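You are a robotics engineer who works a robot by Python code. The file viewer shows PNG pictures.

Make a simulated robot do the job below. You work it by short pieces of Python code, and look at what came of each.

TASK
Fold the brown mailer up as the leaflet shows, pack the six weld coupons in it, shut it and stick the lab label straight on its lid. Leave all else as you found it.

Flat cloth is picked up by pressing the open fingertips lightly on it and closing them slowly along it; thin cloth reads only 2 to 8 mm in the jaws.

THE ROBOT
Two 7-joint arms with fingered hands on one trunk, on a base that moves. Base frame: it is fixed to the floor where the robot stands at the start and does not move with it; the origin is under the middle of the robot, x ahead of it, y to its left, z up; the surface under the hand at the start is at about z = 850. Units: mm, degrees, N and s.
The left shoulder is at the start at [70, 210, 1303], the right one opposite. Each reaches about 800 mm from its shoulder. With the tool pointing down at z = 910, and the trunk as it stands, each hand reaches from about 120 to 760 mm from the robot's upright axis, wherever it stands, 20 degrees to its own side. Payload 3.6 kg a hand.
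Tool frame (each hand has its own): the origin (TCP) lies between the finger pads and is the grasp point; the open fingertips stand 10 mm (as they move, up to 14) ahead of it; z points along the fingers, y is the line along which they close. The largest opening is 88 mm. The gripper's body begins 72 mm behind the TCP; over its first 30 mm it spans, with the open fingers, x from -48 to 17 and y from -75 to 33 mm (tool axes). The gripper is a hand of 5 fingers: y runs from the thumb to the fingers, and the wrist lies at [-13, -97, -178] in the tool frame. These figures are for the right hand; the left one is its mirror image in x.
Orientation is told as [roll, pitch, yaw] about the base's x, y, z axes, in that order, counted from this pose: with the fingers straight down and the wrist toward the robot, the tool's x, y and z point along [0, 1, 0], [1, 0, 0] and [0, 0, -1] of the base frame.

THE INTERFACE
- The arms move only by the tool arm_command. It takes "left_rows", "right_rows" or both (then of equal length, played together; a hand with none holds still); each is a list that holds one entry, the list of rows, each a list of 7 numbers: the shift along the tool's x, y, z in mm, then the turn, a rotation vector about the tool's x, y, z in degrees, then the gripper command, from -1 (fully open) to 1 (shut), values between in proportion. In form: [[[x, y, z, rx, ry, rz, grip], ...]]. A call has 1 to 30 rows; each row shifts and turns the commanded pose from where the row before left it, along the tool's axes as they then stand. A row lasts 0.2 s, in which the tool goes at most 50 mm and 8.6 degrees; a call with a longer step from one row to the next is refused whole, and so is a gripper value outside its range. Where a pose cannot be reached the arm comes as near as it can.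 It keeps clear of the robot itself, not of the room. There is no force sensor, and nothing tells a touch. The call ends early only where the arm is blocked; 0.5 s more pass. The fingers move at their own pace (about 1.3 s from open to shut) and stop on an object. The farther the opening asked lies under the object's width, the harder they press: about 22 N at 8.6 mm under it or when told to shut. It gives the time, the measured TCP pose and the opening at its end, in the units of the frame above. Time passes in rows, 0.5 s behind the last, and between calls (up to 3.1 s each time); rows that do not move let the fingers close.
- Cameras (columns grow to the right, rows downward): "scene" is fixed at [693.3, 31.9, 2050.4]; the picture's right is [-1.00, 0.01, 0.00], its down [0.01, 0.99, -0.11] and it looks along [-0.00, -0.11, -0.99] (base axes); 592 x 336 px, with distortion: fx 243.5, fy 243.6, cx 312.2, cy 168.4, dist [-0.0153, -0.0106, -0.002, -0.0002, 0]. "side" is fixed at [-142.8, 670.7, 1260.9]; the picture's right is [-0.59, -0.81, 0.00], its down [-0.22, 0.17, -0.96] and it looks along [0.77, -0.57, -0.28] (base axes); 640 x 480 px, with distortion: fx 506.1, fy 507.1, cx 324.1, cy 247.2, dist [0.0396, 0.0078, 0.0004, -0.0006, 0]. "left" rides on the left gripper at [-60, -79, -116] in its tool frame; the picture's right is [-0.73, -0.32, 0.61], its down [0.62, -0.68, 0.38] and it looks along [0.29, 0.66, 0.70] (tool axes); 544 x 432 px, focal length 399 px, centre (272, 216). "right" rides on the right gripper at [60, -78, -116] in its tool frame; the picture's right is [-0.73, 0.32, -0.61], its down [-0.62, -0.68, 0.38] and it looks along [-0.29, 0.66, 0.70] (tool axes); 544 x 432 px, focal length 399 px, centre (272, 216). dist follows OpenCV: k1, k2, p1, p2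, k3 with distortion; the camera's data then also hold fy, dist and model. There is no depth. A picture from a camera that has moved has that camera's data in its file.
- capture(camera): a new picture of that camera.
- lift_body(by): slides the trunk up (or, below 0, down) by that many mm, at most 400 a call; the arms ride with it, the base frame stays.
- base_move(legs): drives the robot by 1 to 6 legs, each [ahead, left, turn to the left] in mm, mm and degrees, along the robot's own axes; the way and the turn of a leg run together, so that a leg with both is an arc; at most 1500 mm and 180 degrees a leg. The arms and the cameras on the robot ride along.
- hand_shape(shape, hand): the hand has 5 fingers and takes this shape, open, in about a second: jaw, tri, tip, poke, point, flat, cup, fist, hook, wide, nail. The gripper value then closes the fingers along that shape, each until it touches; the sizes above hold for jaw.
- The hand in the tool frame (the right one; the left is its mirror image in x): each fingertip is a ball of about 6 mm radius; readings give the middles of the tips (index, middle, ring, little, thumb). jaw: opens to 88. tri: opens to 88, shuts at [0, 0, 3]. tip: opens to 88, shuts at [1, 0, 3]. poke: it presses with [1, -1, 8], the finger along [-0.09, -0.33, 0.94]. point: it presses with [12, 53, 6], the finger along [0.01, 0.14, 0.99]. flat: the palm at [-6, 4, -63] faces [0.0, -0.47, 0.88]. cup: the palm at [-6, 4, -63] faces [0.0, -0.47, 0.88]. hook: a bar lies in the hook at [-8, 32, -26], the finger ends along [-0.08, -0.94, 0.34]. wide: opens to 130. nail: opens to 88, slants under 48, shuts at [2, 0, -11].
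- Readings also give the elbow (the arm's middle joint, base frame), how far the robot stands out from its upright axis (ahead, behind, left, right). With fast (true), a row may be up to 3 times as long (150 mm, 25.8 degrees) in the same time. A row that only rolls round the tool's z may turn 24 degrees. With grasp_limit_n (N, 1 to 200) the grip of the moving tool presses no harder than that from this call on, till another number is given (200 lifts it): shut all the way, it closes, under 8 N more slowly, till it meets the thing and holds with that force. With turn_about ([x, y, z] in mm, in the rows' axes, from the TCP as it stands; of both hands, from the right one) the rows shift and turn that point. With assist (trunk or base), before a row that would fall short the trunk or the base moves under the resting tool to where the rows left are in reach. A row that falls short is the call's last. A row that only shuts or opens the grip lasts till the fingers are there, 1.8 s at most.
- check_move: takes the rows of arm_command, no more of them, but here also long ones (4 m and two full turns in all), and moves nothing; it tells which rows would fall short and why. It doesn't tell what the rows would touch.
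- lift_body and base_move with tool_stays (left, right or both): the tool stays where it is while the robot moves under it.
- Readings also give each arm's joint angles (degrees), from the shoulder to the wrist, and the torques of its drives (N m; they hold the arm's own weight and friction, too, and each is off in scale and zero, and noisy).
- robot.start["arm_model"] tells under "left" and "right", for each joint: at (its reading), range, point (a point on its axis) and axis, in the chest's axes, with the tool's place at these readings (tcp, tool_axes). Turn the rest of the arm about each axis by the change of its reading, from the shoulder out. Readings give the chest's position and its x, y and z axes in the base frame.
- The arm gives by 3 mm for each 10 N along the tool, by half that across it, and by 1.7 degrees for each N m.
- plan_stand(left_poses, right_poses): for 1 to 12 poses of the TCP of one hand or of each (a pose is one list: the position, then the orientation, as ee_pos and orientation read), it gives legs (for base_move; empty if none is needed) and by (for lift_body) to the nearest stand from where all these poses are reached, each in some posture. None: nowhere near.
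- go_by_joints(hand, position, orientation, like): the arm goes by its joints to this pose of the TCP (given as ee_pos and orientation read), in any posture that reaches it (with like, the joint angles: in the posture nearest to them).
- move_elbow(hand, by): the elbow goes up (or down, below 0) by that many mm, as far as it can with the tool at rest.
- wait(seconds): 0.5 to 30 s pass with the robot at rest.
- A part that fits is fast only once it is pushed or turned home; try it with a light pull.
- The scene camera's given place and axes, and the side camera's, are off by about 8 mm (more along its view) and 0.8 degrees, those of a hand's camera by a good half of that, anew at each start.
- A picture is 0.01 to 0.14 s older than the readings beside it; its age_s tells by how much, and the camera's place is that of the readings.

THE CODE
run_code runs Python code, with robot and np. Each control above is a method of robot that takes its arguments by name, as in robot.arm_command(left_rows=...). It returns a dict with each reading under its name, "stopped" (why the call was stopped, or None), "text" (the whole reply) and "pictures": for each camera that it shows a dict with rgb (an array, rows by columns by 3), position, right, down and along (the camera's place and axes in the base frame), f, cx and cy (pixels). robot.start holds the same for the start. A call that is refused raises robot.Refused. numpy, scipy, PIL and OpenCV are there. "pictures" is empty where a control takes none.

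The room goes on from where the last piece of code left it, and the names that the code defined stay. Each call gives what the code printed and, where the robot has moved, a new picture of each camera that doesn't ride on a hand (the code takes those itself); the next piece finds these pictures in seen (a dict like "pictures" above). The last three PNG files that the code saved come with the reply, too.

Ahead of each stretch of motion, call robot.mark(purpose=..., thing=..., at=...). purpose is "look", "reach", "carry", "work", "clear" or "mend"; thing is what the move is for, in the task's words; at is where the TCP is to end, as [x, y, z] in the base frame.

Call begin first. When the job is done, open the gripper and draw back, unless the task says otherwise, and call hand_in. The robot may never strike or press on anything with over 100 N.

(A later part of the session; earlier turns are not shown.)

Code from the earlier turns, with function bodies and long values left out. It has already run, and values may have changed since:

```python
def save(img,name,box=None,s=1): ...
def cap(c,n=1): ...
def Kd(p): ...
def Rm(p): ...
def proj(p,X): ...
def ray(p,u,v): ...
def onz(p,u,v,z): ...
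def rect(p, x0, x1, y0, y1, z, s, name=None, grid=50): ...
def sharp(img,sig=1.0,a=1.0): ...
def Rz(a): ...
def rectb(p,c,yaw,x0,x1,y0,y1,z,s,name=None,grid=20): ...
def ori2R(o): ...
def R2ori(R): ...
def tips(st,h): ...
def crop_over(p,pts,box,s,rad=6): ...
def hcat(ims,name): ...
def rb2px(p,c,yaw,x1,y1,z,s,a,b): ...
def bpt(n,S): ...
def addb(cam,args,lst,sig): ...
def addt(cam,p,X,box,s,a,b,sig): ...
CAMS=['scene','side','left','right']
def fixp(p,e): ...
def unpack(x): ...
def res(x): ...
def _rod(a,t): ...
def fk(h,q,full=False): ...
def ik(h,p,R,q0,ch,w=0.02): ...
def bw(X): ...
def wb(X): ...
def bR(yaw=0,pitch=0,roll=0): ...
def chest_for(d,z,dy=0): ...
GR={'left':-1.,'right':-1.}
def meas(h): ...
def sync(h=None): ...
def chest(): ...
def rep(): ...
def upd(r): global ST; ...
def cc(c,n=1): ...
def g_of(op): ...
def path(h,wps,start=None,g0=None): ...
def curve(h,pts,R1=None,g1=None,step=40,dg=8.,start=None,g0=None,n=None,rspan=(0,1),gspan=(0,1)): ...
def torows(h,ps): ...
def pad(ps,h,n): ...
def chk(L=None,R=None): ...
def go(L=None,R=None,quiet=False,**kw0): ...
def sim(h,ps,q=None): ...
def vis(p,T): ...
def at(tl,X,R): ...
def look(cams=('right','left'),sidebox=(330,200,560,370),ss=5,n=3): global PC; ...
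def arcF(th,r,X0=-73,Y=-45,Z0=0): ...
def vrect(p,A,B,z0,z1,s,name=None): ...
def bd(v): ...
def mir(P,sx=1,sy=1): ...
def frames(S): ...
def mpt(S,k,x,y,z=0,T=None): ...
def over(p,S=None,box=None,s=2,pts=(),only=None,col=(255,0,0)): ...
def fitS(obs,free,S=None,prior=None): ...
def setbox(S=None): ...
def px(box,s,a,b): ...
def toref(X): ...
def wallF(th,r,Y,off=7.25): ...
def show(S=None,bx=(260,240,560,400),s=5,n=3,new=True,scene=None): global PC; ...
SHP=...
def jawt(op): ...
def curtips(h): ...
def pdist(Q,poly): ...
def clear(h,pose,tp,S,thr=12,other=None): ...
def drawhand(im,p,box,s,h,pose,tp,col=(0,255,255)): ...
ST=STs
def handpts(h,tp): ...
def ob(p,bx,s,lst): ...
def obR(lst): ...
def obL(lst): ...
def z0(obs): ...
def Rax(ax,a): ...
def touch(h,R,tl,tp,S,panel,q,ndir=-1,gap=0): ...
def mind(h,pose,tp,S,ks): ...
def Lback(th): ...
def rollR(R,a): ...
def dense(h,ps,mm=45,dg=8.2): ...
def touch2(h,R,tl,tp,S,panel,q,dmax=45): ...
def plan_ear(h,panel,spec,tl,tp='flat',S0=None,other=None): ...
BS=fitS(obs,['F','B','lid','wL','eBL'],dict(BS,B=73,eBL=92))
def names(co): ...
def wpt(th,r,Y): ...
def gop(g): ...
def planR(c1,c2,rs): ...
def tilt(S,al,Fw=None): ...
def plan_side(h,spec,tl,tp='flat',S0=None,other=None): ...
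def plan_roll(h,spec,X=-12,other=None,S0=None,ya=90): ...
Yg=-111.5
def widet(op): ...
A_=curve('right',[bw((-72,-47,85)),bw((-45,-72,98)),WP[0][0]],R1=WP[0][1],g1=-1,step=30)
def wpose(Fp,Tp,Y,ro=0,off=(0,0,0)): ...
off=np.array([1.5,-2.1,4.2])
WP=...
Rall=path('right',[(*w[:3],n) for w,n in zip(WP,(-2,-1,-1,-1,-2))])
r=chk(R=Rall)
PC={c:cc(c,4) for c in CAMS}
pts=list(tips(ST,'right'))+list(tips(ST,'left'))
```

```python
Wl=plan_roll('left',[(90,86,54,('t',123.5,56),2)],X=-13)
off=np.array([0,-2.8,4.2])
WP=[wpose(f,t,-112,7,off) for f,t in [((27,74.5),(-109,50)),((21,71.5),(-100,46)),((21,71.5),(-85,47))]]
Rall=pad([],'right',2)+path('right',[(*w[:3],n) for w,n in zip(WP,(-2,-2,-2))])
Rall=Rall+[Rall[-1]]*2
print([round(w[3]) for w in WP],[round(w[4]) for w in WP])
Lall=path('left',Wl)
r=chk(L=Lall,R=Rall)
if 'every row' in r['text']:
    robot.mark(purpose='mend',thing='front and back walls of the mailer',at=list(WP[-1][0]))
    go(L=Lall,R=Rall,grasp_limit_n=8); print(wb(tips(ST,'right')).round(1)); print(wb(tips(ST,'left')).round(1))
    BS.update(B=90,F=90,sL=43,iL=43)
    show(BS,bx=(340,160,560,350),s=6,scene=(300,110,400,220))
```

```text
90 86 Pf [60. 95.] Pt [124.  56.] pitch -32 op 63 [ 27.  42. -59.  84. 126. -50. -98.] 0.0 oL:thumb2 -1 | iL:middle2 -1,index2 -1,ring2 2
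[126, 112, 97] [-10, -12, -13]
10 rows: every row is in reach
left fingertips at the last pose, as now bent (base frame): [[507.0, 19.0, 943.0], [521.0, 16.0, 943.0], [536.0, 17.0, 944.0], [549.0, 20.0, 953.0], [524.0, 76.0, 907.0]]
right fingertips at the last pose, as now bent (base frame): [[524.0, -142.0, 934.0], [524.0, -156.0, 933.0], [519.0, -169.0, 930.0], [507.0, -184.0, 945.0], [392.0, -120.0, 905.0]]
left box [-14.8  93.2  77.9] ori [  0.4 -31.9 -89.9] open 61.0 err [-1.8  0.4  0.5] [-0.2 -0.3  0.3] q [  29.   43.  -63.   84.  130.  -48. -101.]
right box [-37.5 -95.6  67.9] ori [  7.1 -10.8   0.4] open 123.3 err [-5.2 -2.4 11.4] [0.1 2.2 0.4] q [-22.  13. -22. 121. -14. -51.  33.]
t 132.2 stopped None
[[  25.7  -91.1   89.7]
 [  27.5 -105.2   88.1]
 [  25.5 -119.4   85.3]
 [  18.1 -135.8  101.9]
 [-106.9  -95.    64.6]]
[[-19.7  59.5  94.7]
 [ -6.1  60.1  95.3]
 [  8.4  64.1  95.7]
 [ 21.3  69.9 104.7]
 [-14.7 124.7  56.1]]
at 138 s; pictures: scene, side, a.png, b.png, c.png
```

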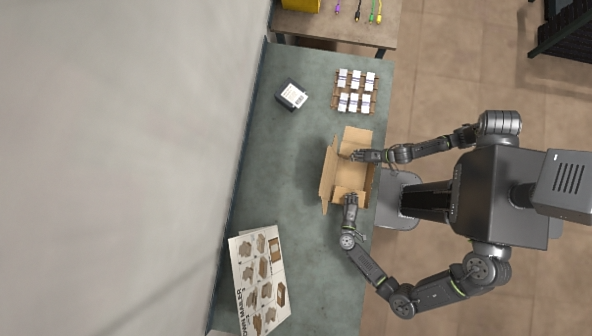

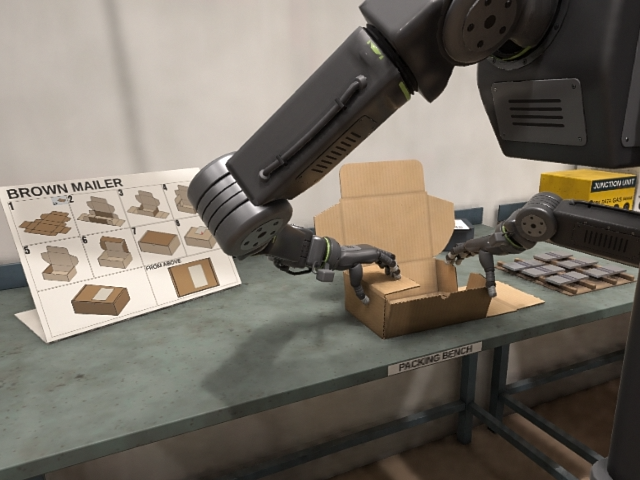

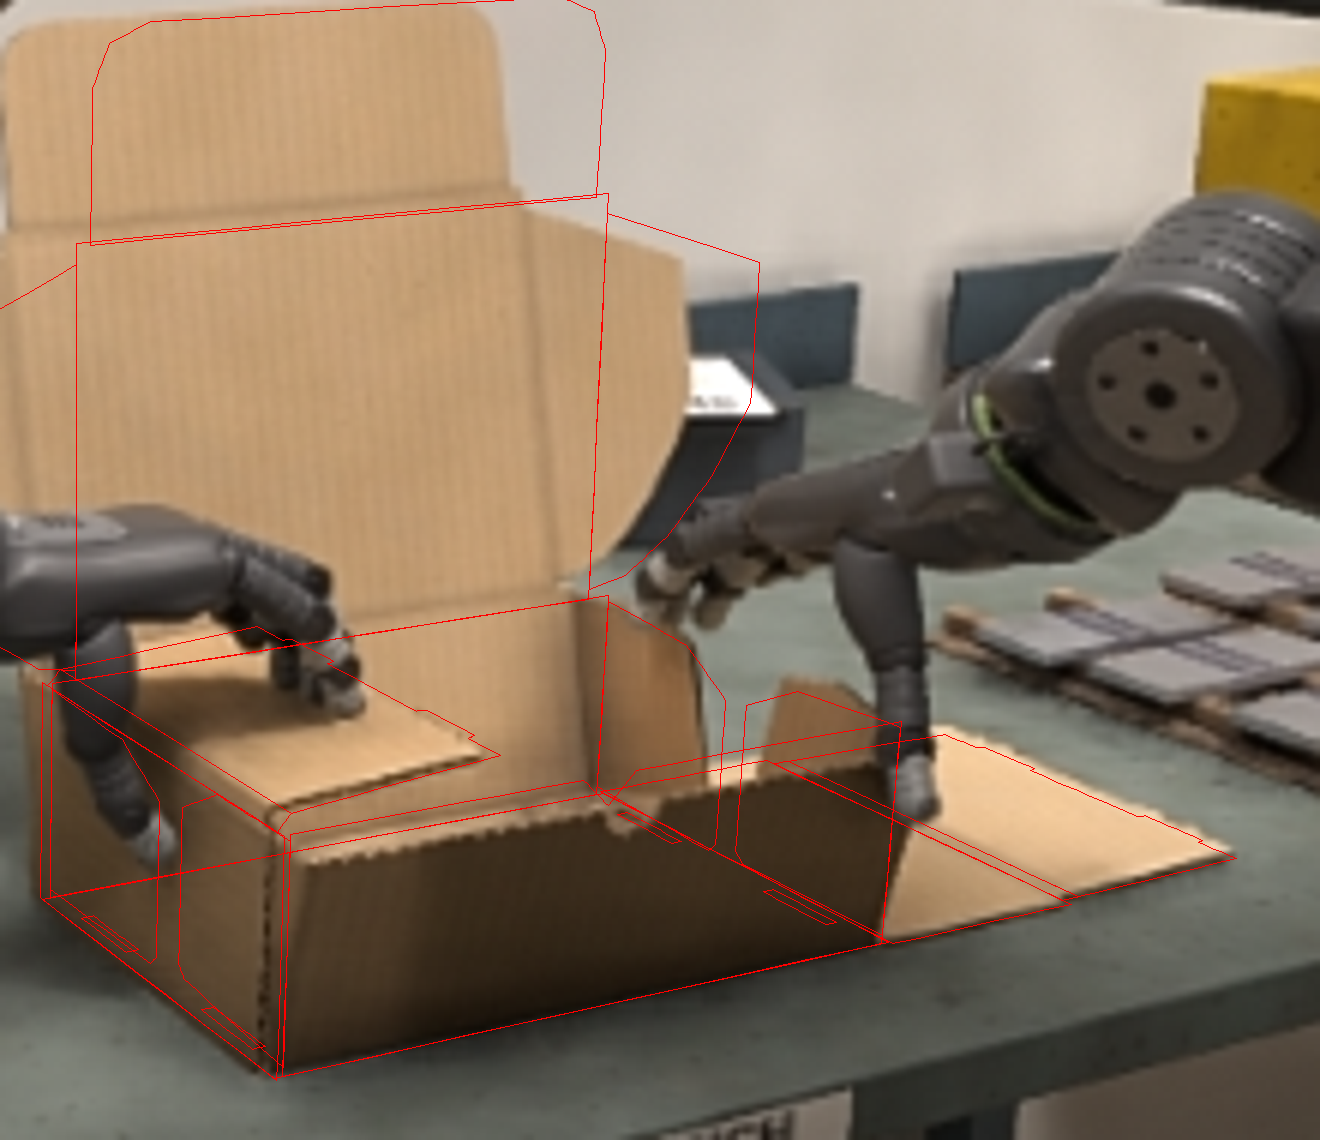

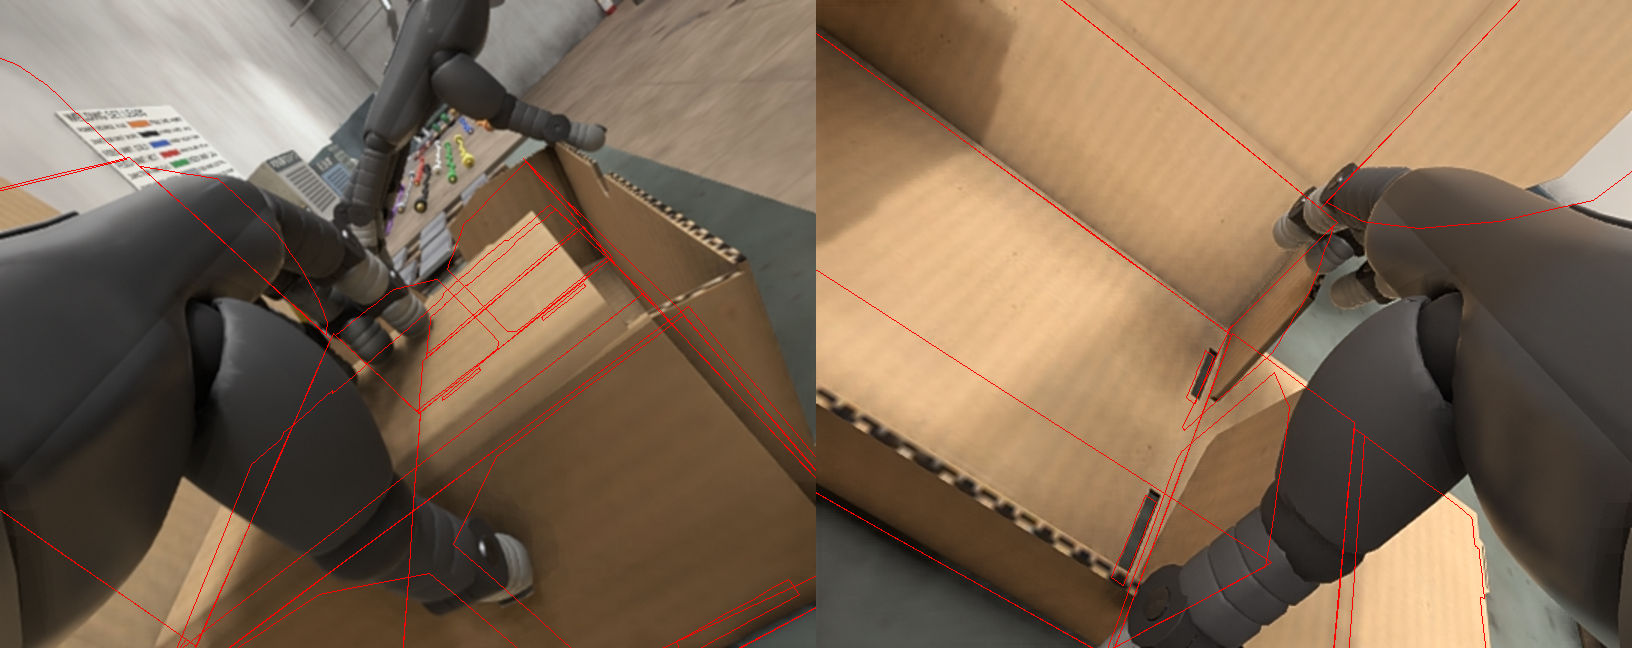

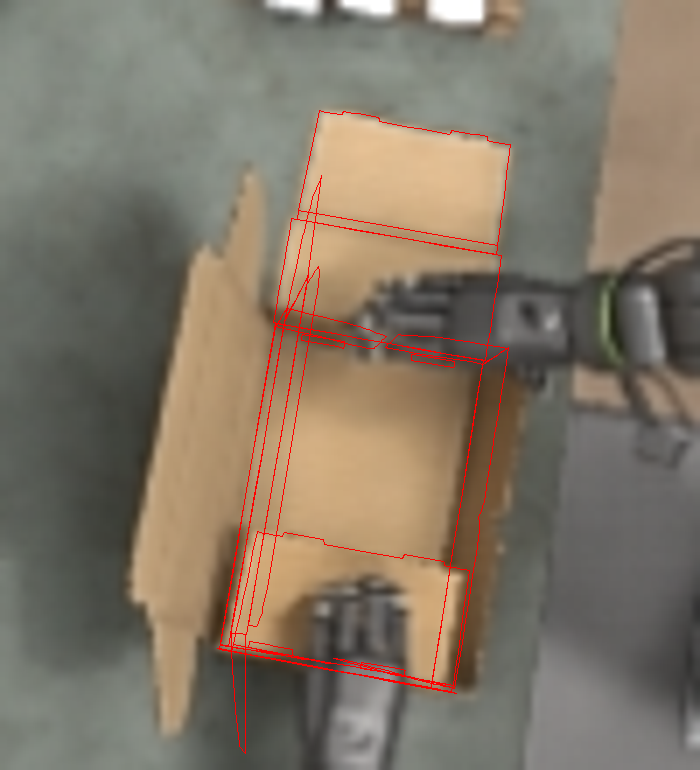

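```python
print(ST['right_fingertips'],GR['right'])
BS.update(B=76,F=76)
w=wpose((36,98),(-100,92),-112,7,off)
Rall=path('right',[(w[0],w[1],1-2*108/130,-2)]); Rall+= [Rall[-1]]*2
robot.mark(purpose='mend',thing='front and back walls of the mailer',at=list(w[0]))
go(R=Rall,grasp_limit_n=200); print(ST['right_fingertips']); print(wb(tips(ST,'right')).round(1))
show(BS,bx=(340,160,560,350),s=6)
```

```text
[[5.3, 66.2, -9.0], [-9.0, 67.6, -8.8], [-23.3, 65.0, -8.3], [-37.4, 60.8, -27.9], [2.2, -68.8, -9.6]] -0.48914663250079693
left box [-12.6  92.9  77.3] ori [  0.2 -31.9 -89.8] open 60.7 err [ 0.4  0.2 -0.1] [-0.2 -0.2  0.3] q [  29.   43.  -63.   85.  130.  -48. -101.]
right box [-30.7 -96.2  86.9] ori [ 7.1 -2.3 -0.2] open 111.0 err [ 1.  -4.2  3.9] [ 0.1  0.2 -0.2] q [-16.  12. -21. 124.  -7. -67.  30.]
t 139.6 stopped None
[[5.7, 57.4, -4.0], [-9.6, 60.4, -3.8], [-23.0, 61.1, -6.0], [-36.6, 58.0, -22.9], [0.3, -54.3, -0.4]]
[[  26.5  -91.2   93.9]
 [  29.5 -106.4   91.9]
 [  30.2 -120.    92.5]
 [  26.4 -135.5  107.4]
 [ -84.9  -95.7   85.2]]
at 140 s; pictures: scene, side, a.png, b.png
```

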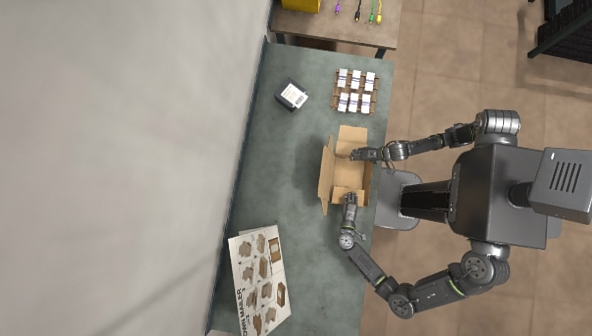

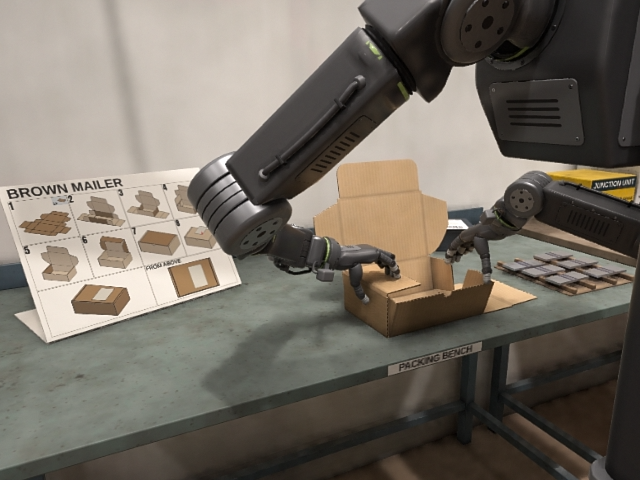

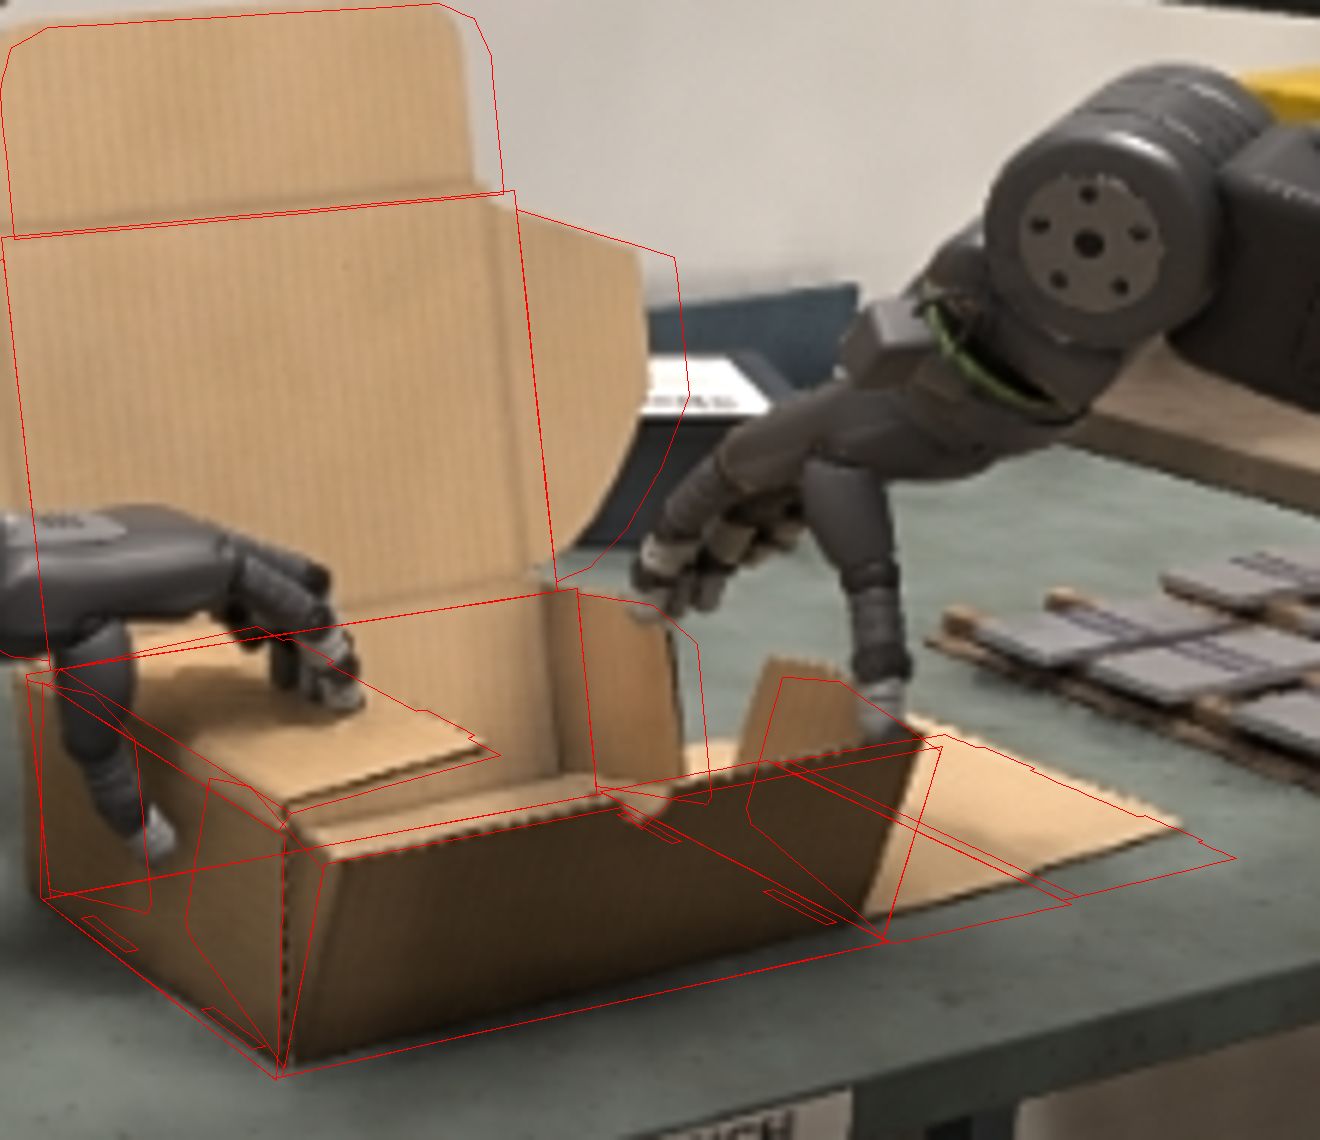

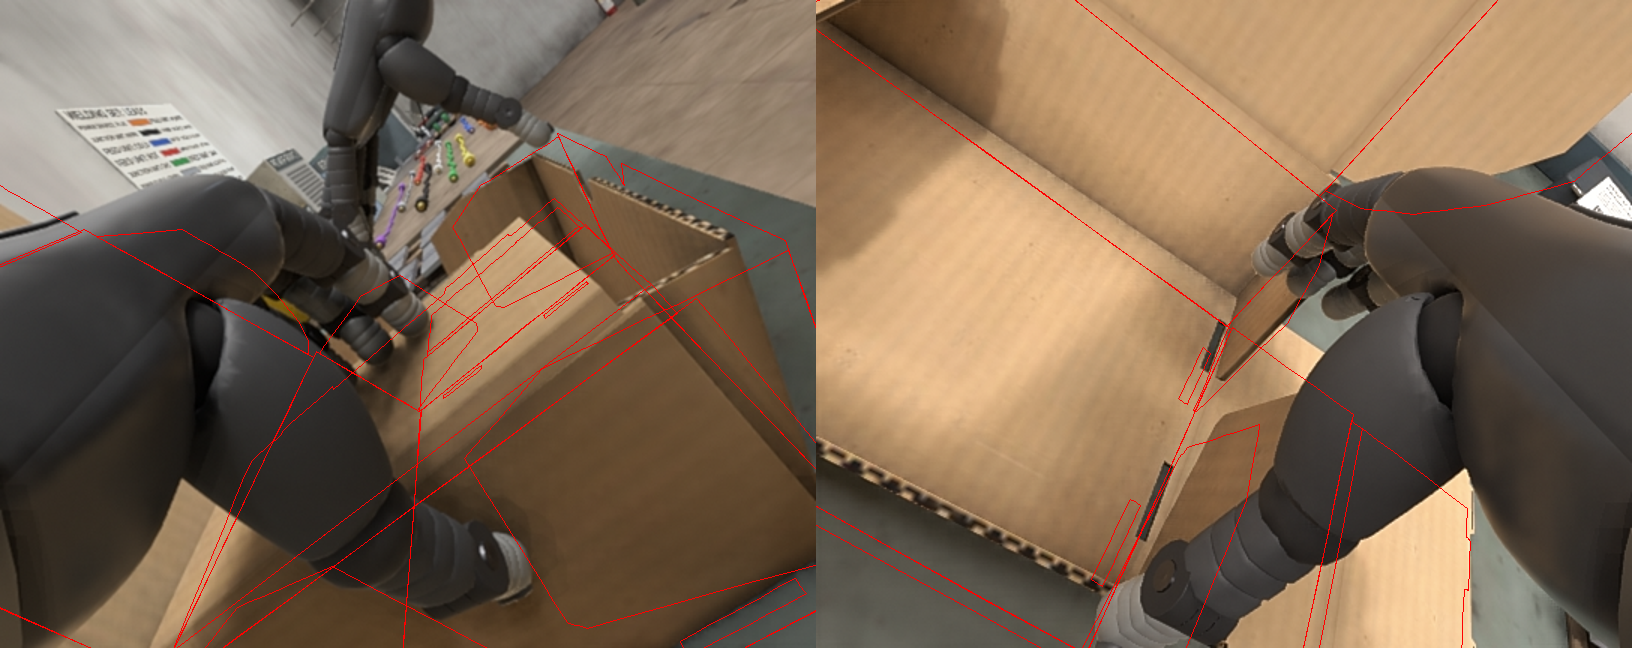

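```python
b6=(340,160,560,350)
o=z0(ob(PC['side'],b6,6,[('base',(-75.5,115),295,1064),('F',(-153,115),335,858),('F',(-153,-115),922,737),('base',(-75.5,-115),862,918),('iR',(-70.6,-278.5),1180,822),('B',(153,-115),545,585),('wR',(271.5,-175.3),637,252),('eFR',(-135.7,-186.7),768,658),('base',(75.5,-115),560,775),('oL',(-77,196),286,815),('oL',(77,118),28,885)])+obR([('base',(75.5,-115),1237,300),('base',(-24.5,-111.2),1168,464),('base',(-55.5,-111.2),1143,540),('base',(55.5,-111.2),1223,322),('base',(24.5,-111.2),1205,372),('eBR',(80,-186.7),1222,379)])+obL([('F',(-153,115),735,243)]))
S2=fitS(o,['x','y','yaw','F','B','eBR','eFR','oL'],BS); BS.update(S2); setbox(); rep()
print(wb(tips(ST,'right')).round(1)); print(wb(tips(ST,'left')).round(1))
show(BS,bx=b6,s=6,new=False,scene=(300,110,400,220))
```

```text
{'x': np.float64(-8.4), 'y': np.float64(-41.2), 'yaw': np.float64(2.4), 'F': np.float64(74.5), 'B': np.float64(75.1), 'eBR': np.float64(92.8), 'eFR': np.float64(88.4), 'oL': np.float64(86.3)} res [ 0.7 -0.3  2.3 -0.6  0.6 -2.  -0.4 -0.3  0.8  0.5 -1.  -1.8 -2.4 -0.7 -0.1 -0.7  0.5  0.3  0.3  2.1  0.9  1.1  1.4 -0.7  0.9  0.8 -0.8 -0.5 -0.2  0.4 -0.3
 -0.6 -0.4  0.6  0.3  0.8]
left box [-19.9  99.2  77.3] ori [  0.2 -31.9 -93.4] open 60.7 err [ 0.5  0.1 -0.1] [-0.2 -0.2  0.3] q [  29.   43.  -63.   85.  130.  -48. -101.]
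right box [-49.7 -88.4  86.9] ori [ 7.1 -2.3 -3.8] open 111.0 err [ 0.7 -4.3  3.9] [ 0.1  0.2 -0.2] q [-16.  12. -21. 124.  -7. -67.  30.]
t 139.6 stopped None
[[   7.7  -87.    93.9]
 [   9.7 -102.4   91.9]
 [   9.5 -116.    92.5]
 [   4.8 -131.3  107.4]
 [-103.9  -84.5   85.2]]
[[-26.8  65.8  94.1]
 [-13.2  65.6  94.7]
 [  1.5  68.7  95. ]
 [ 14.8  73.7 104. ]
 [-17.6 131.8  54.3]]
at 140 s; pictures: a.png, b.png, c.png
```

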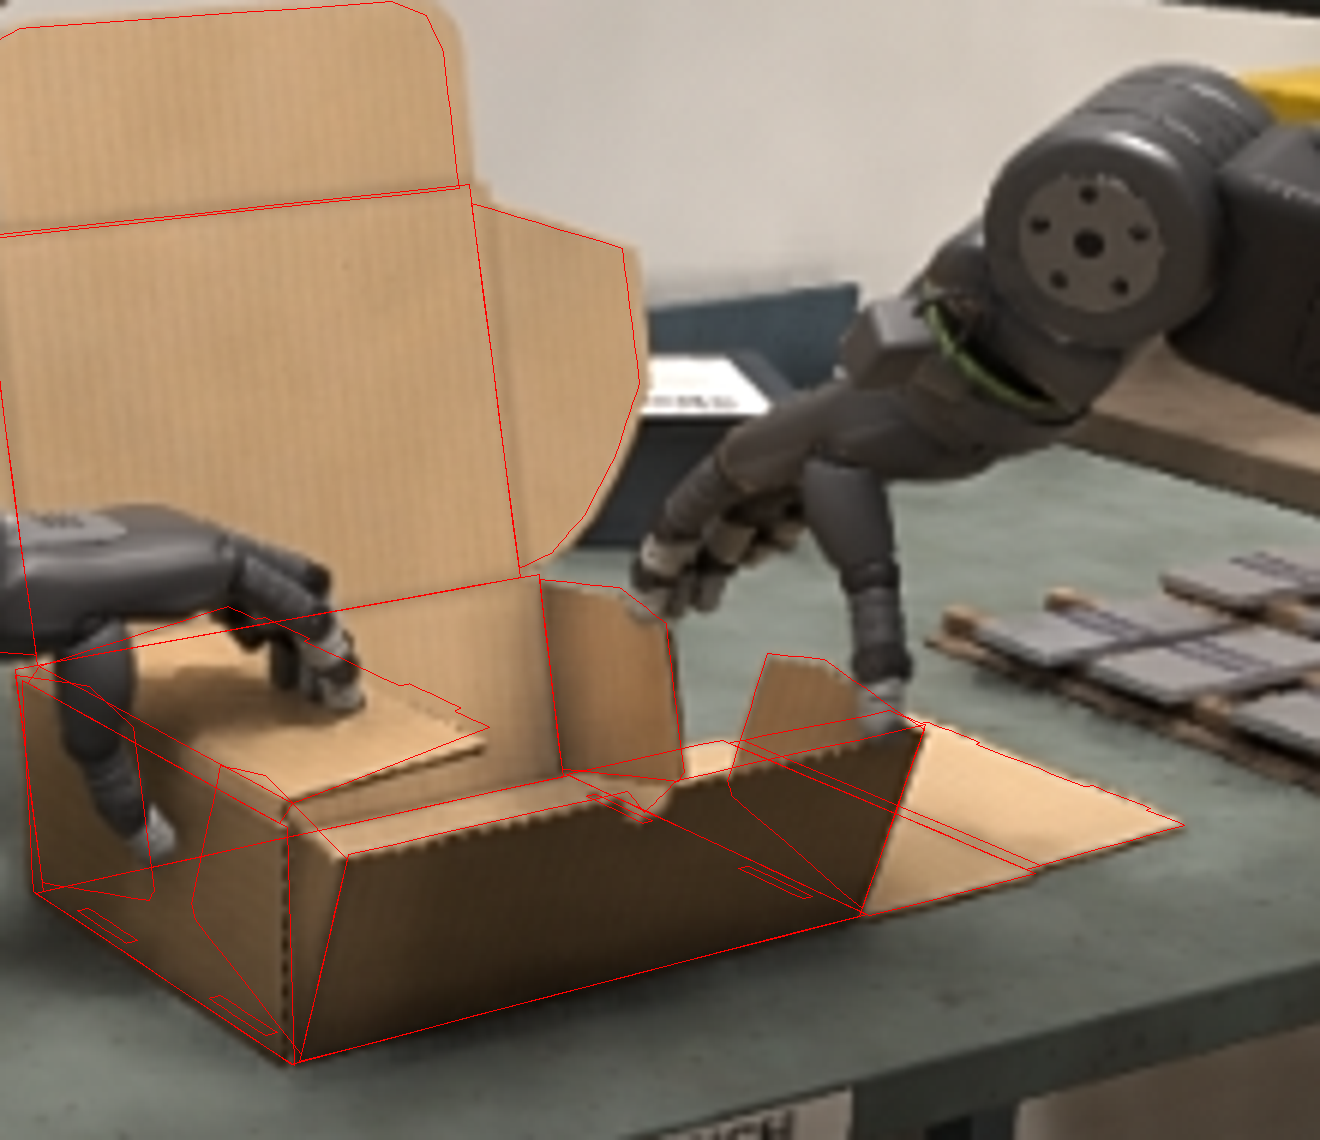

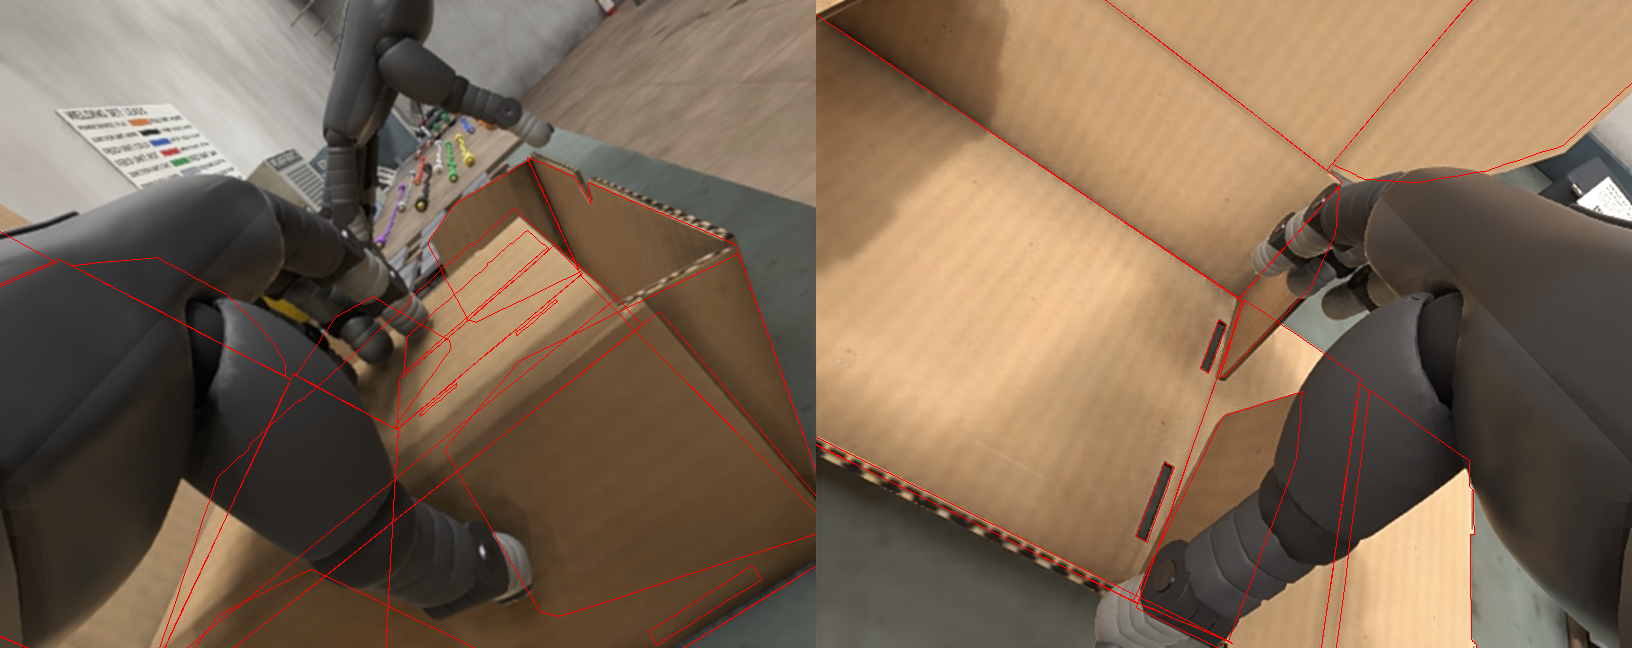

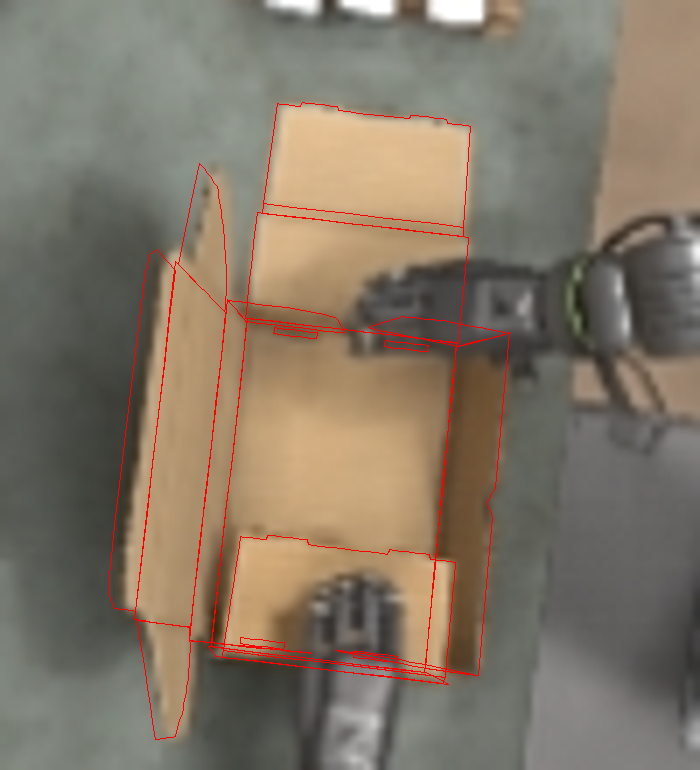

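```python
BS['B']=76.3; BS['sL']=47; BS['iL']=47
WT={-1:([-9.7,70.8,-11],[0,-70.6,-13]),-0.66:([-9.6,60.4,-3.8],[0.3,-58,-3]),-0.354:([-9,50,2],[0,-47,1.5]),0:([-9,38,4],[0,-36,3])}
def wtip(g):
    k=sorted(WT); return [np.array([np.interp(g,k,[WT[a][j][i] for a in k]) for i in range(3)]) for j in (0,1)]
def wp3(Pf,Tz,g,ya=-5,ro=2,off=(0,0,0)):
    f,t=wtip(g); best=None
    for pi in np.arange(-25,15,.1):
        R=bR(ya,pi,ro); z=Pf[2]+(R@(t-f))[2]
        if best is None or abs(z-Tz)<best[0]: best=(abs(z-Tz),R,pi)
    R=best[1]; p=at(f,np.array(Pf)-off,R); print('pitch %.1f thumb'%best[2],wb(p+R@t)+off); return p,R,g
off=np.array([.8,-3.8,4.])
w0=wp3((36,-112.3,94),95,-1,off=off)
Rall=path('right',[(*w0,-3)])
r=chk(R=Rall)
if 'every row' in r['text']:
    go(R=Rall); print(ST['right_fingertips']); print(wb(tips(ST,'right')).round(1))
    PC={c:cc(c,3) for c in CAMS}; pts=list(tips(ST,'right'))
    over(PC['side'],BS,box=(410,225,515,320),s=10,pts=pts).save('a.png')
    over(PC['right'],BS,box=(230,100,400,290),s=6,pts=pts).save('b.png')
```

```text
pitch -0.5 thumb [-104.   -90.4   95.1]
3 rows: every row is in reach
right fingertips at the last pose, as now bent (base frame): [[534.0, -151.0, 935.0], [534.0, -165.0, 935.0], [532.0, -179.0, 937.0], [525.0, -193.0, 953.0], [425.0, -131.0, 932.0]]
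left box [-19.9  99.2  77. ] ori [  0.2 -31.9 -93.4] open 60.7 err [ 0.4  0.1 -0.4] [-0.2 -0.2  0.3] q [  29.   43.  -63.   85.  130.  -48. -101.]
right box [-35.1 -96.1  80.6] ori [ 2.3 -0.2 -4.9] open 129.6 err [-0.7 -3.8  1.9] [0.3 0.3 0.1] q [-10.  12. -24. 121. -10. -73.  31.]
t 140.9 stopped None
[[4.8, 70.0, -12.0], [-8.5, 70.9, -10.5], [-22.4, 71.0, -13.9], [-37.9, 65.1, -31.1], [0.2, -70.6, -12.9]]
[[  35.   -97.8   93. ]
 [  34.7 -111.1   91. ]
 [  33.6 -125.1   93.8]
 [  26.3 -140.7  110.4]
 [-105.5  -90.4   93.3]]
at 141 s; pictures: scene, side, a.png, b.png
```

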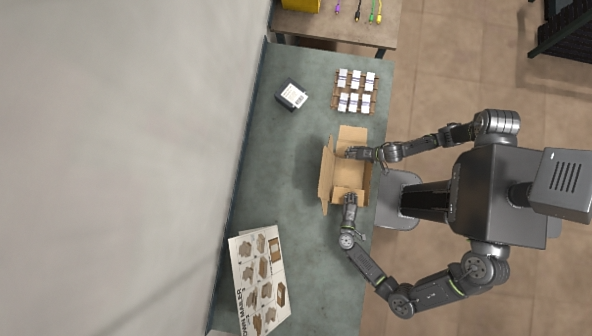

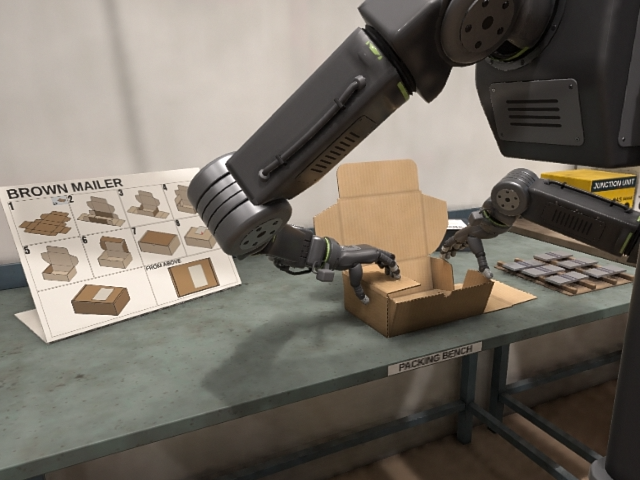

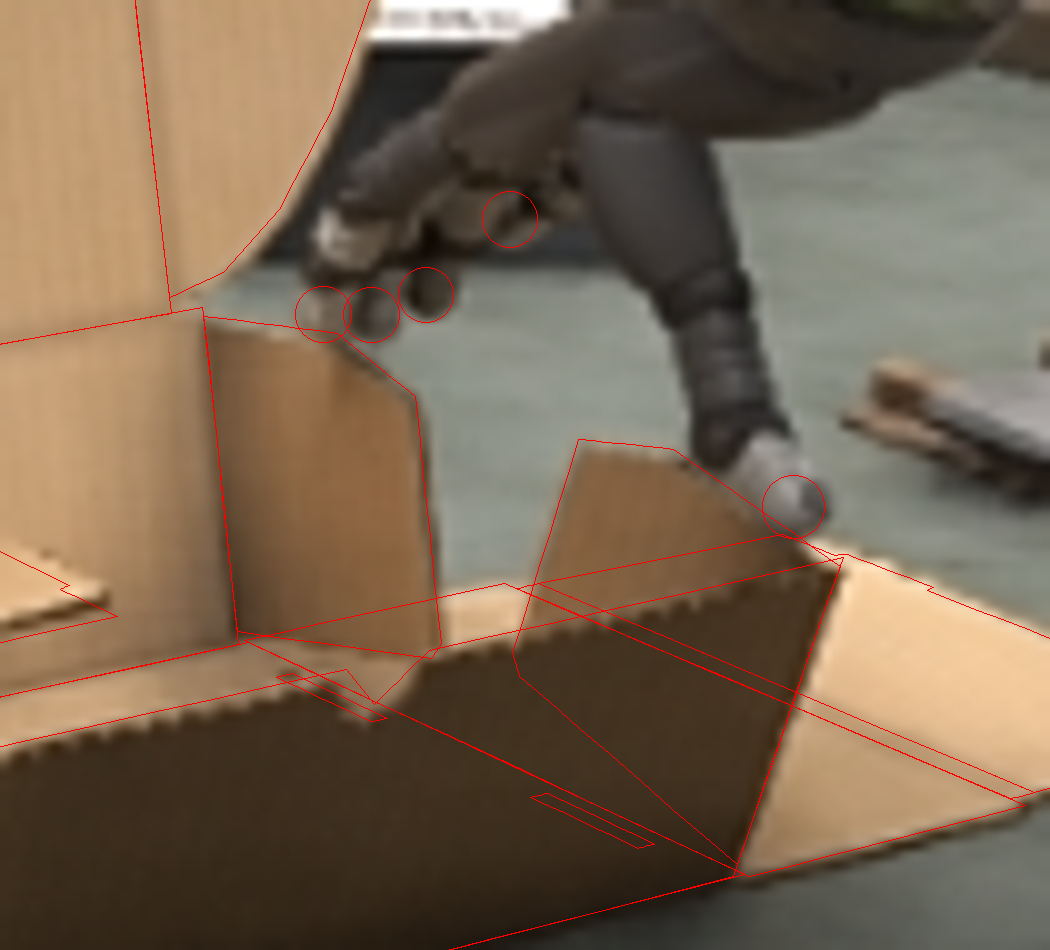

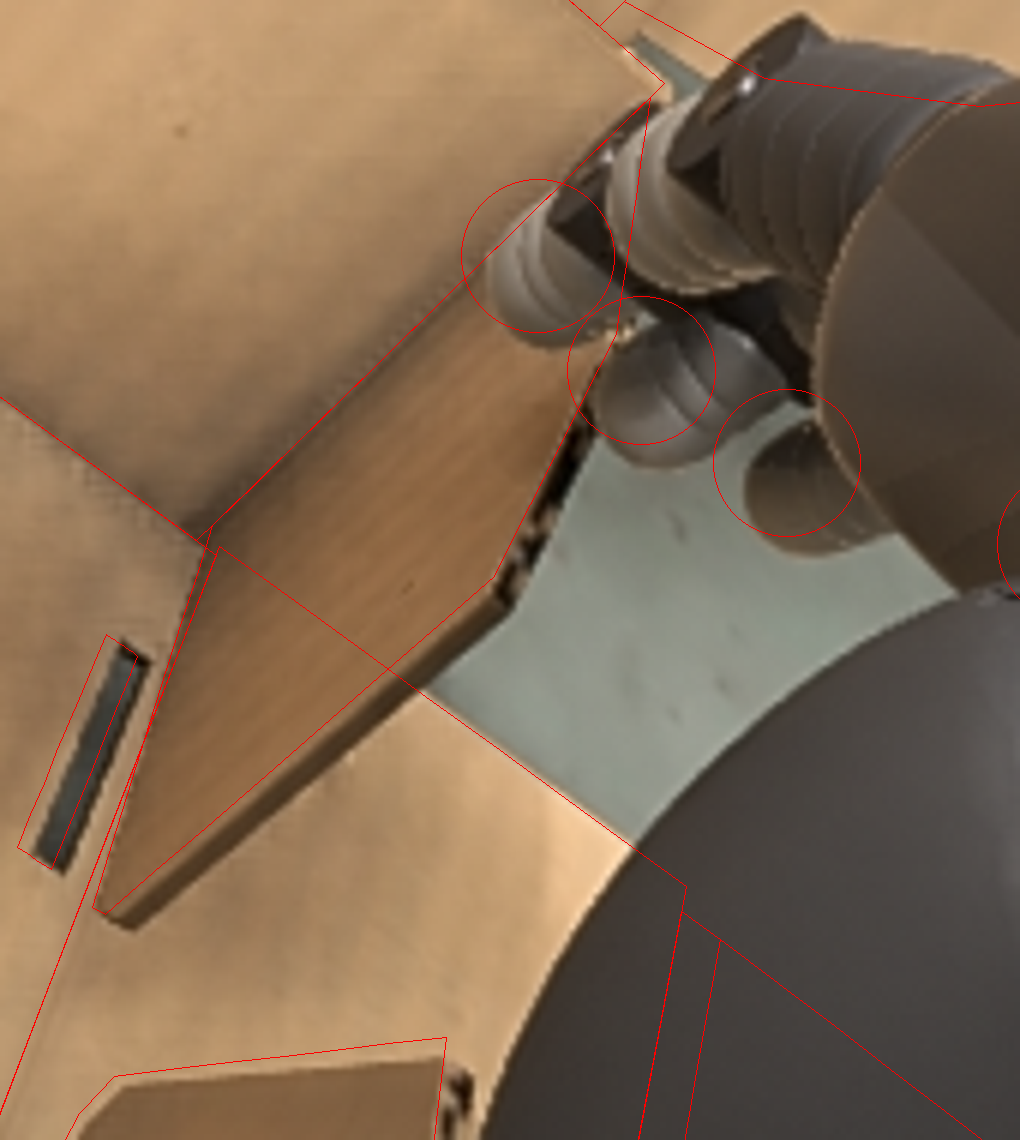

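```python
off=np.array([0,-2.6,3.2])
Ws=[wp3((35.4,-112.3,84),89,-1,off=off),wp3((25,-112.3,77.5),78,-1,off=off),wp3((15.6,-112.3,71),63,-1,off=off)]
Rall=path('right',[(*w,n) for w,n in zip(Ws,(-1,-2,-2))])
r=chk(R=Rall)
if 'every row' in r['text']:
    go(R=Rall); print(ST['right_fingertips']); print(wb(tips(ST,'right')).round(1))
    BS['B']=90
    show(BS,bx=b6,s=6)
```

```text
pitch 1.1 thumb [-104.6  -90.4   89.1]
pitch -0.7 thumb [-115.   -90.4   78.1]
pitch -4.2 thumb [-124.2  -90.4   63. ]
5 rows: every row is in reach
right fingertips at the last pose, as now bent (base frame): [[527.0, -152.0, 922.0], [525.0, -166.0, 920.0], [522.0, -180.0, 923.0], [511.0, -193.0, 939.0], [389.0, -126.0, 913.0]]
left box [-20.2  99.3  77. ] ori [  0.2 -31.9 -93.4] open 60.7 err [ 0.1  0.3 -0.4] [-0.2 -0.2  0.3] q [  29.   43.  -63.   84.  130.  -48. -101.]
right box [-52.  -96.8  56.3] ori [ 2.4 -4.4 -4.8] open 129.9 err [ 1.1 -3.2  4.3] [ 0.4 -0.2  0.2] q [-17.  13. -24. 119. -15. -62.  34.]
t 142.4 stopped None
[[4.8, 70.0, -12.0], [-9.7, 73.4, -11.3], [-22.4, 71.0, -13.9], [-37.9, 65.1, -31.1], [0.2, -70.6, -12.9]]
[[  17.   -98.3   73.8]
 [  19.3 -113.    72.8]
 [  15.6 -125.5   74.7]
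 [   7.2 -141.1   90.7]
 [-123.1  -91.1   63.7]]
at 143 s; pictures: scene, side, a.png, b.png
```

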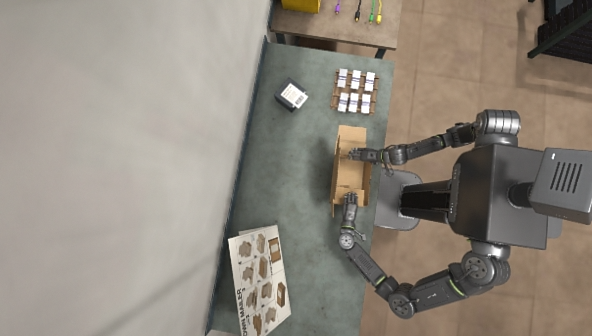

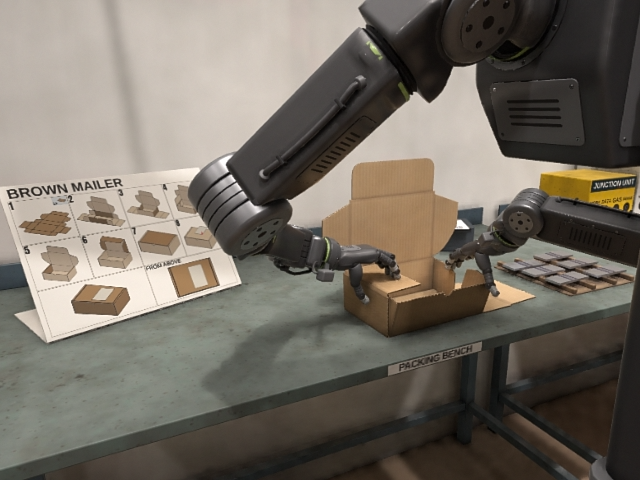

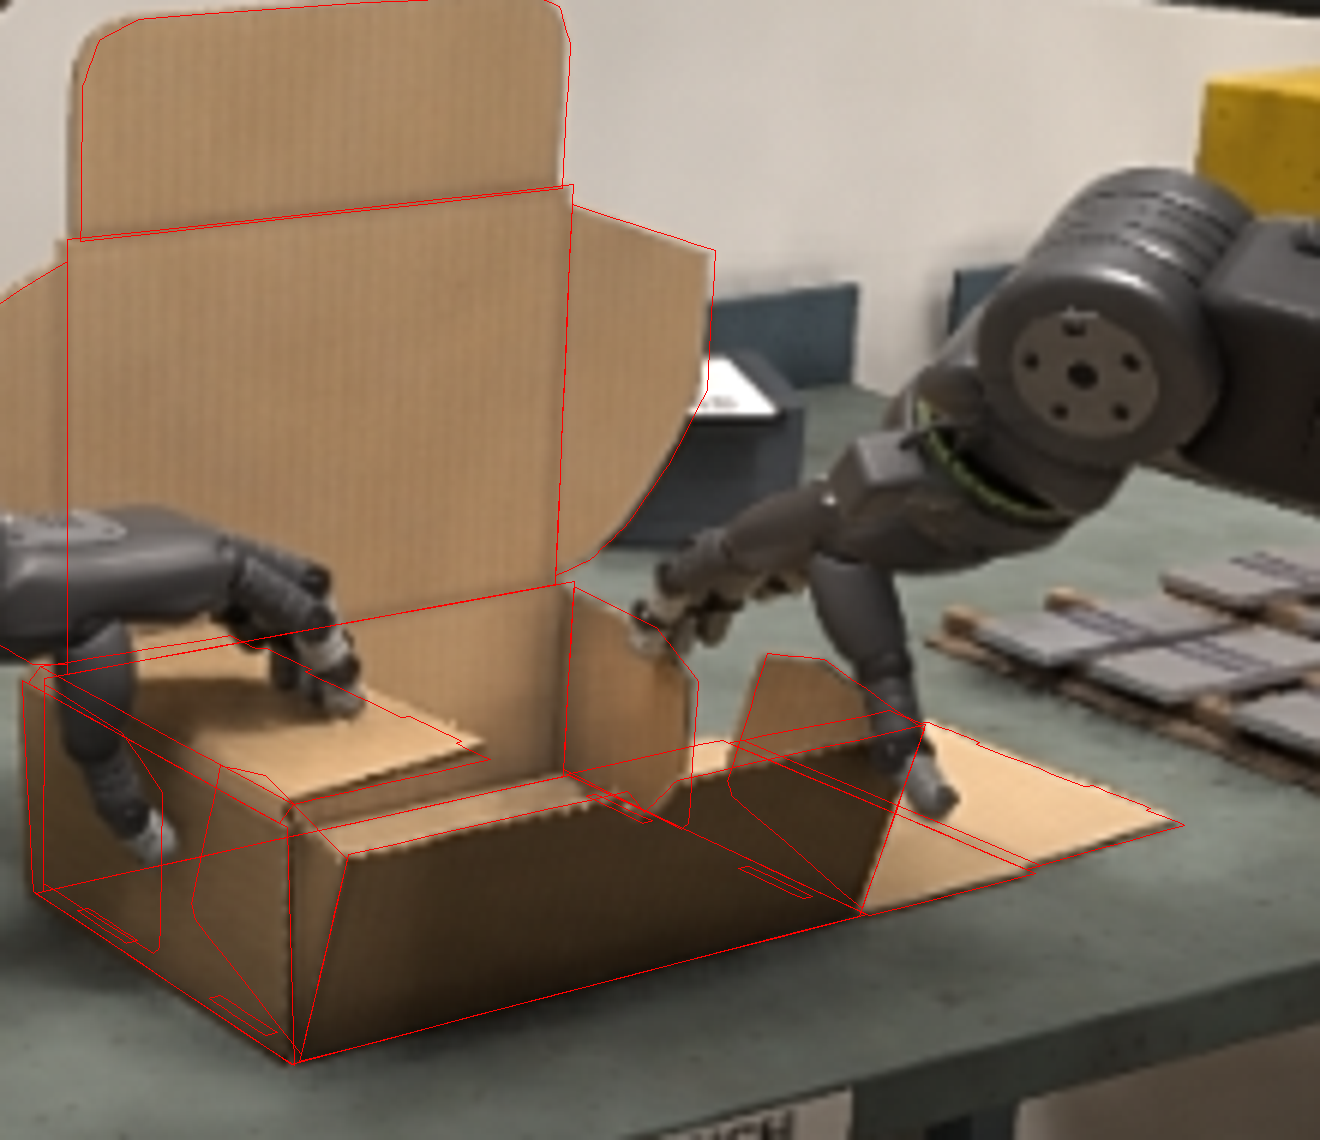

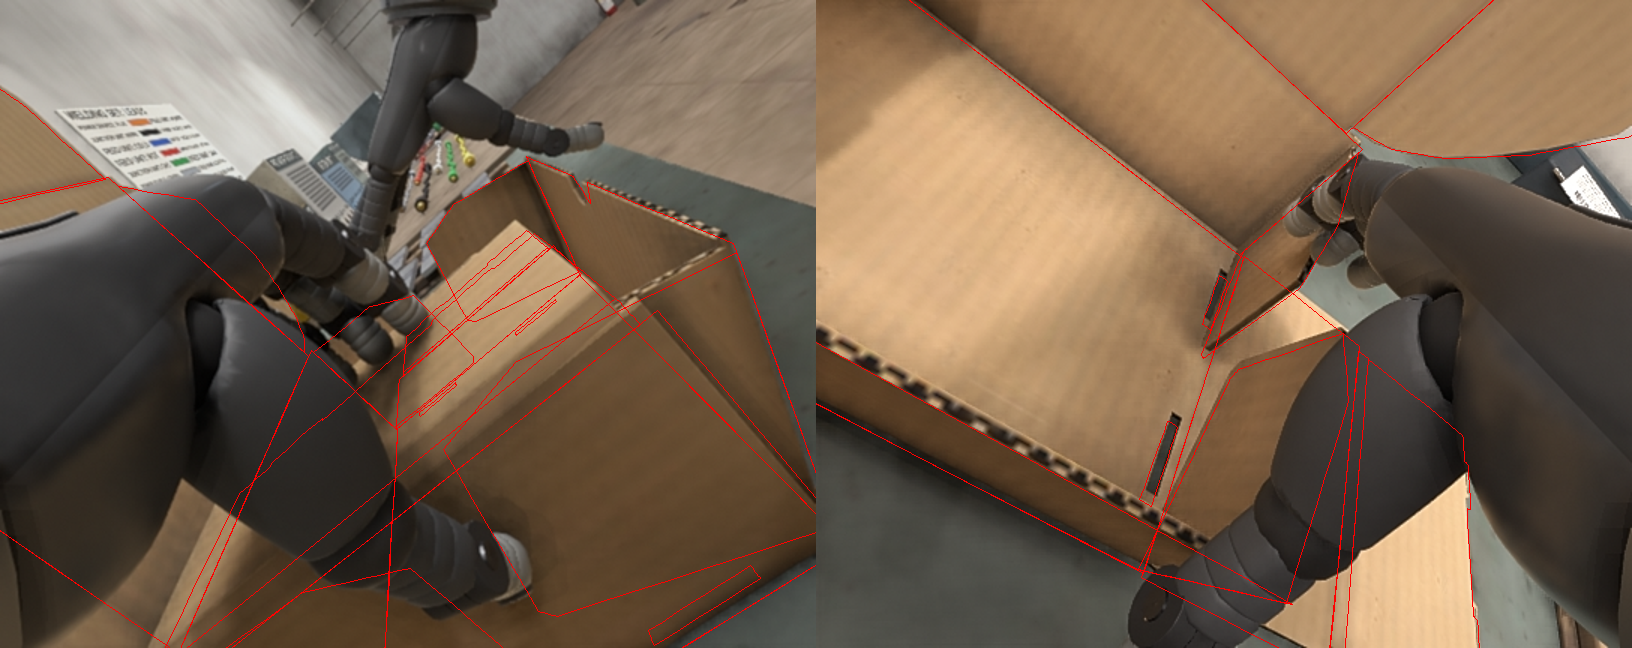

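```python
gs=[-0.915,-0.83,-0.745,-0.66,-0.575,-0.49]
Rall=[]
for i,g in enumerate(gs):
    p,R,_=wp3((15.3,-112.3,70.3),63+i*.6,g,off=off); Rall.append((p,R,g+.015))
r=chk(R=Rall)
if 'every row' in r['text']:
    go(R=Rall+[Rall[-1]]); print(ST['right_fingertips']); print(wb(tips(ST,'right')).round(1))
    BS['F']=85
    show(BS,bx=b6,s=6)
```

```text
pitch -3.8 thumb [-118.8  -90.8   62.9]
pitch -3.4 thumb [-113.1  -91.3   63.5]
pitch -2.9 thumb [-107.4  -91.7   64.3]
pitch -2.4 thumb [-101.7  -92.1   64.9]
pitch -2.4 thumb [-95.8 -92.9  65.5]
pitch -2.4 thumb [-89.9 -93.7  66.1]
6 rows: every row is in reach
right fingertips at the last pose, as now bent (base frame): [[542.0, -157.0, 932.0], [540.0, -171.0, 930.0], [537.0, -184.0, 933.0], [527.0, -198.0, 949.0], [403.0, -130.0, 927.0]]
left box [-19.9  99.2  76.9] ori [  0.2 -31.9 -93.4] open 60.7 err [ 0.4  0.1 -0.5] [-0.2 -0.2  0.3] q [  29.   43.  -63.   85.  130.  -48. -101.]
right box [-37.5 -99.3  66.6] ori [ 2.1 -2.  -4.7] open 98.8 err [ 0.8 -3.6  2. ] [0.1 0.4 0.3] q [-13.  13. -23. 119. -11. -67.  32.]
t 145.1 stopped None
[[4.4, 53.6, 0.2], [-8.5, 53.9, 1.1], [-23.0, 53.4, -2.6], [-34.3, 49.4, -16.9], [0.0, -54.7, -0.7]]
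[[  16.3  -99.3   68.4]
 [  15.5 -112.2   67.1]
 [  13.7 -126.7   70.2]
 [   8.3 -138.1   83.9]
 [ -92.   -94.8   65.4]]
at 145 s; pictures: scene, side, a.png, b.png
```

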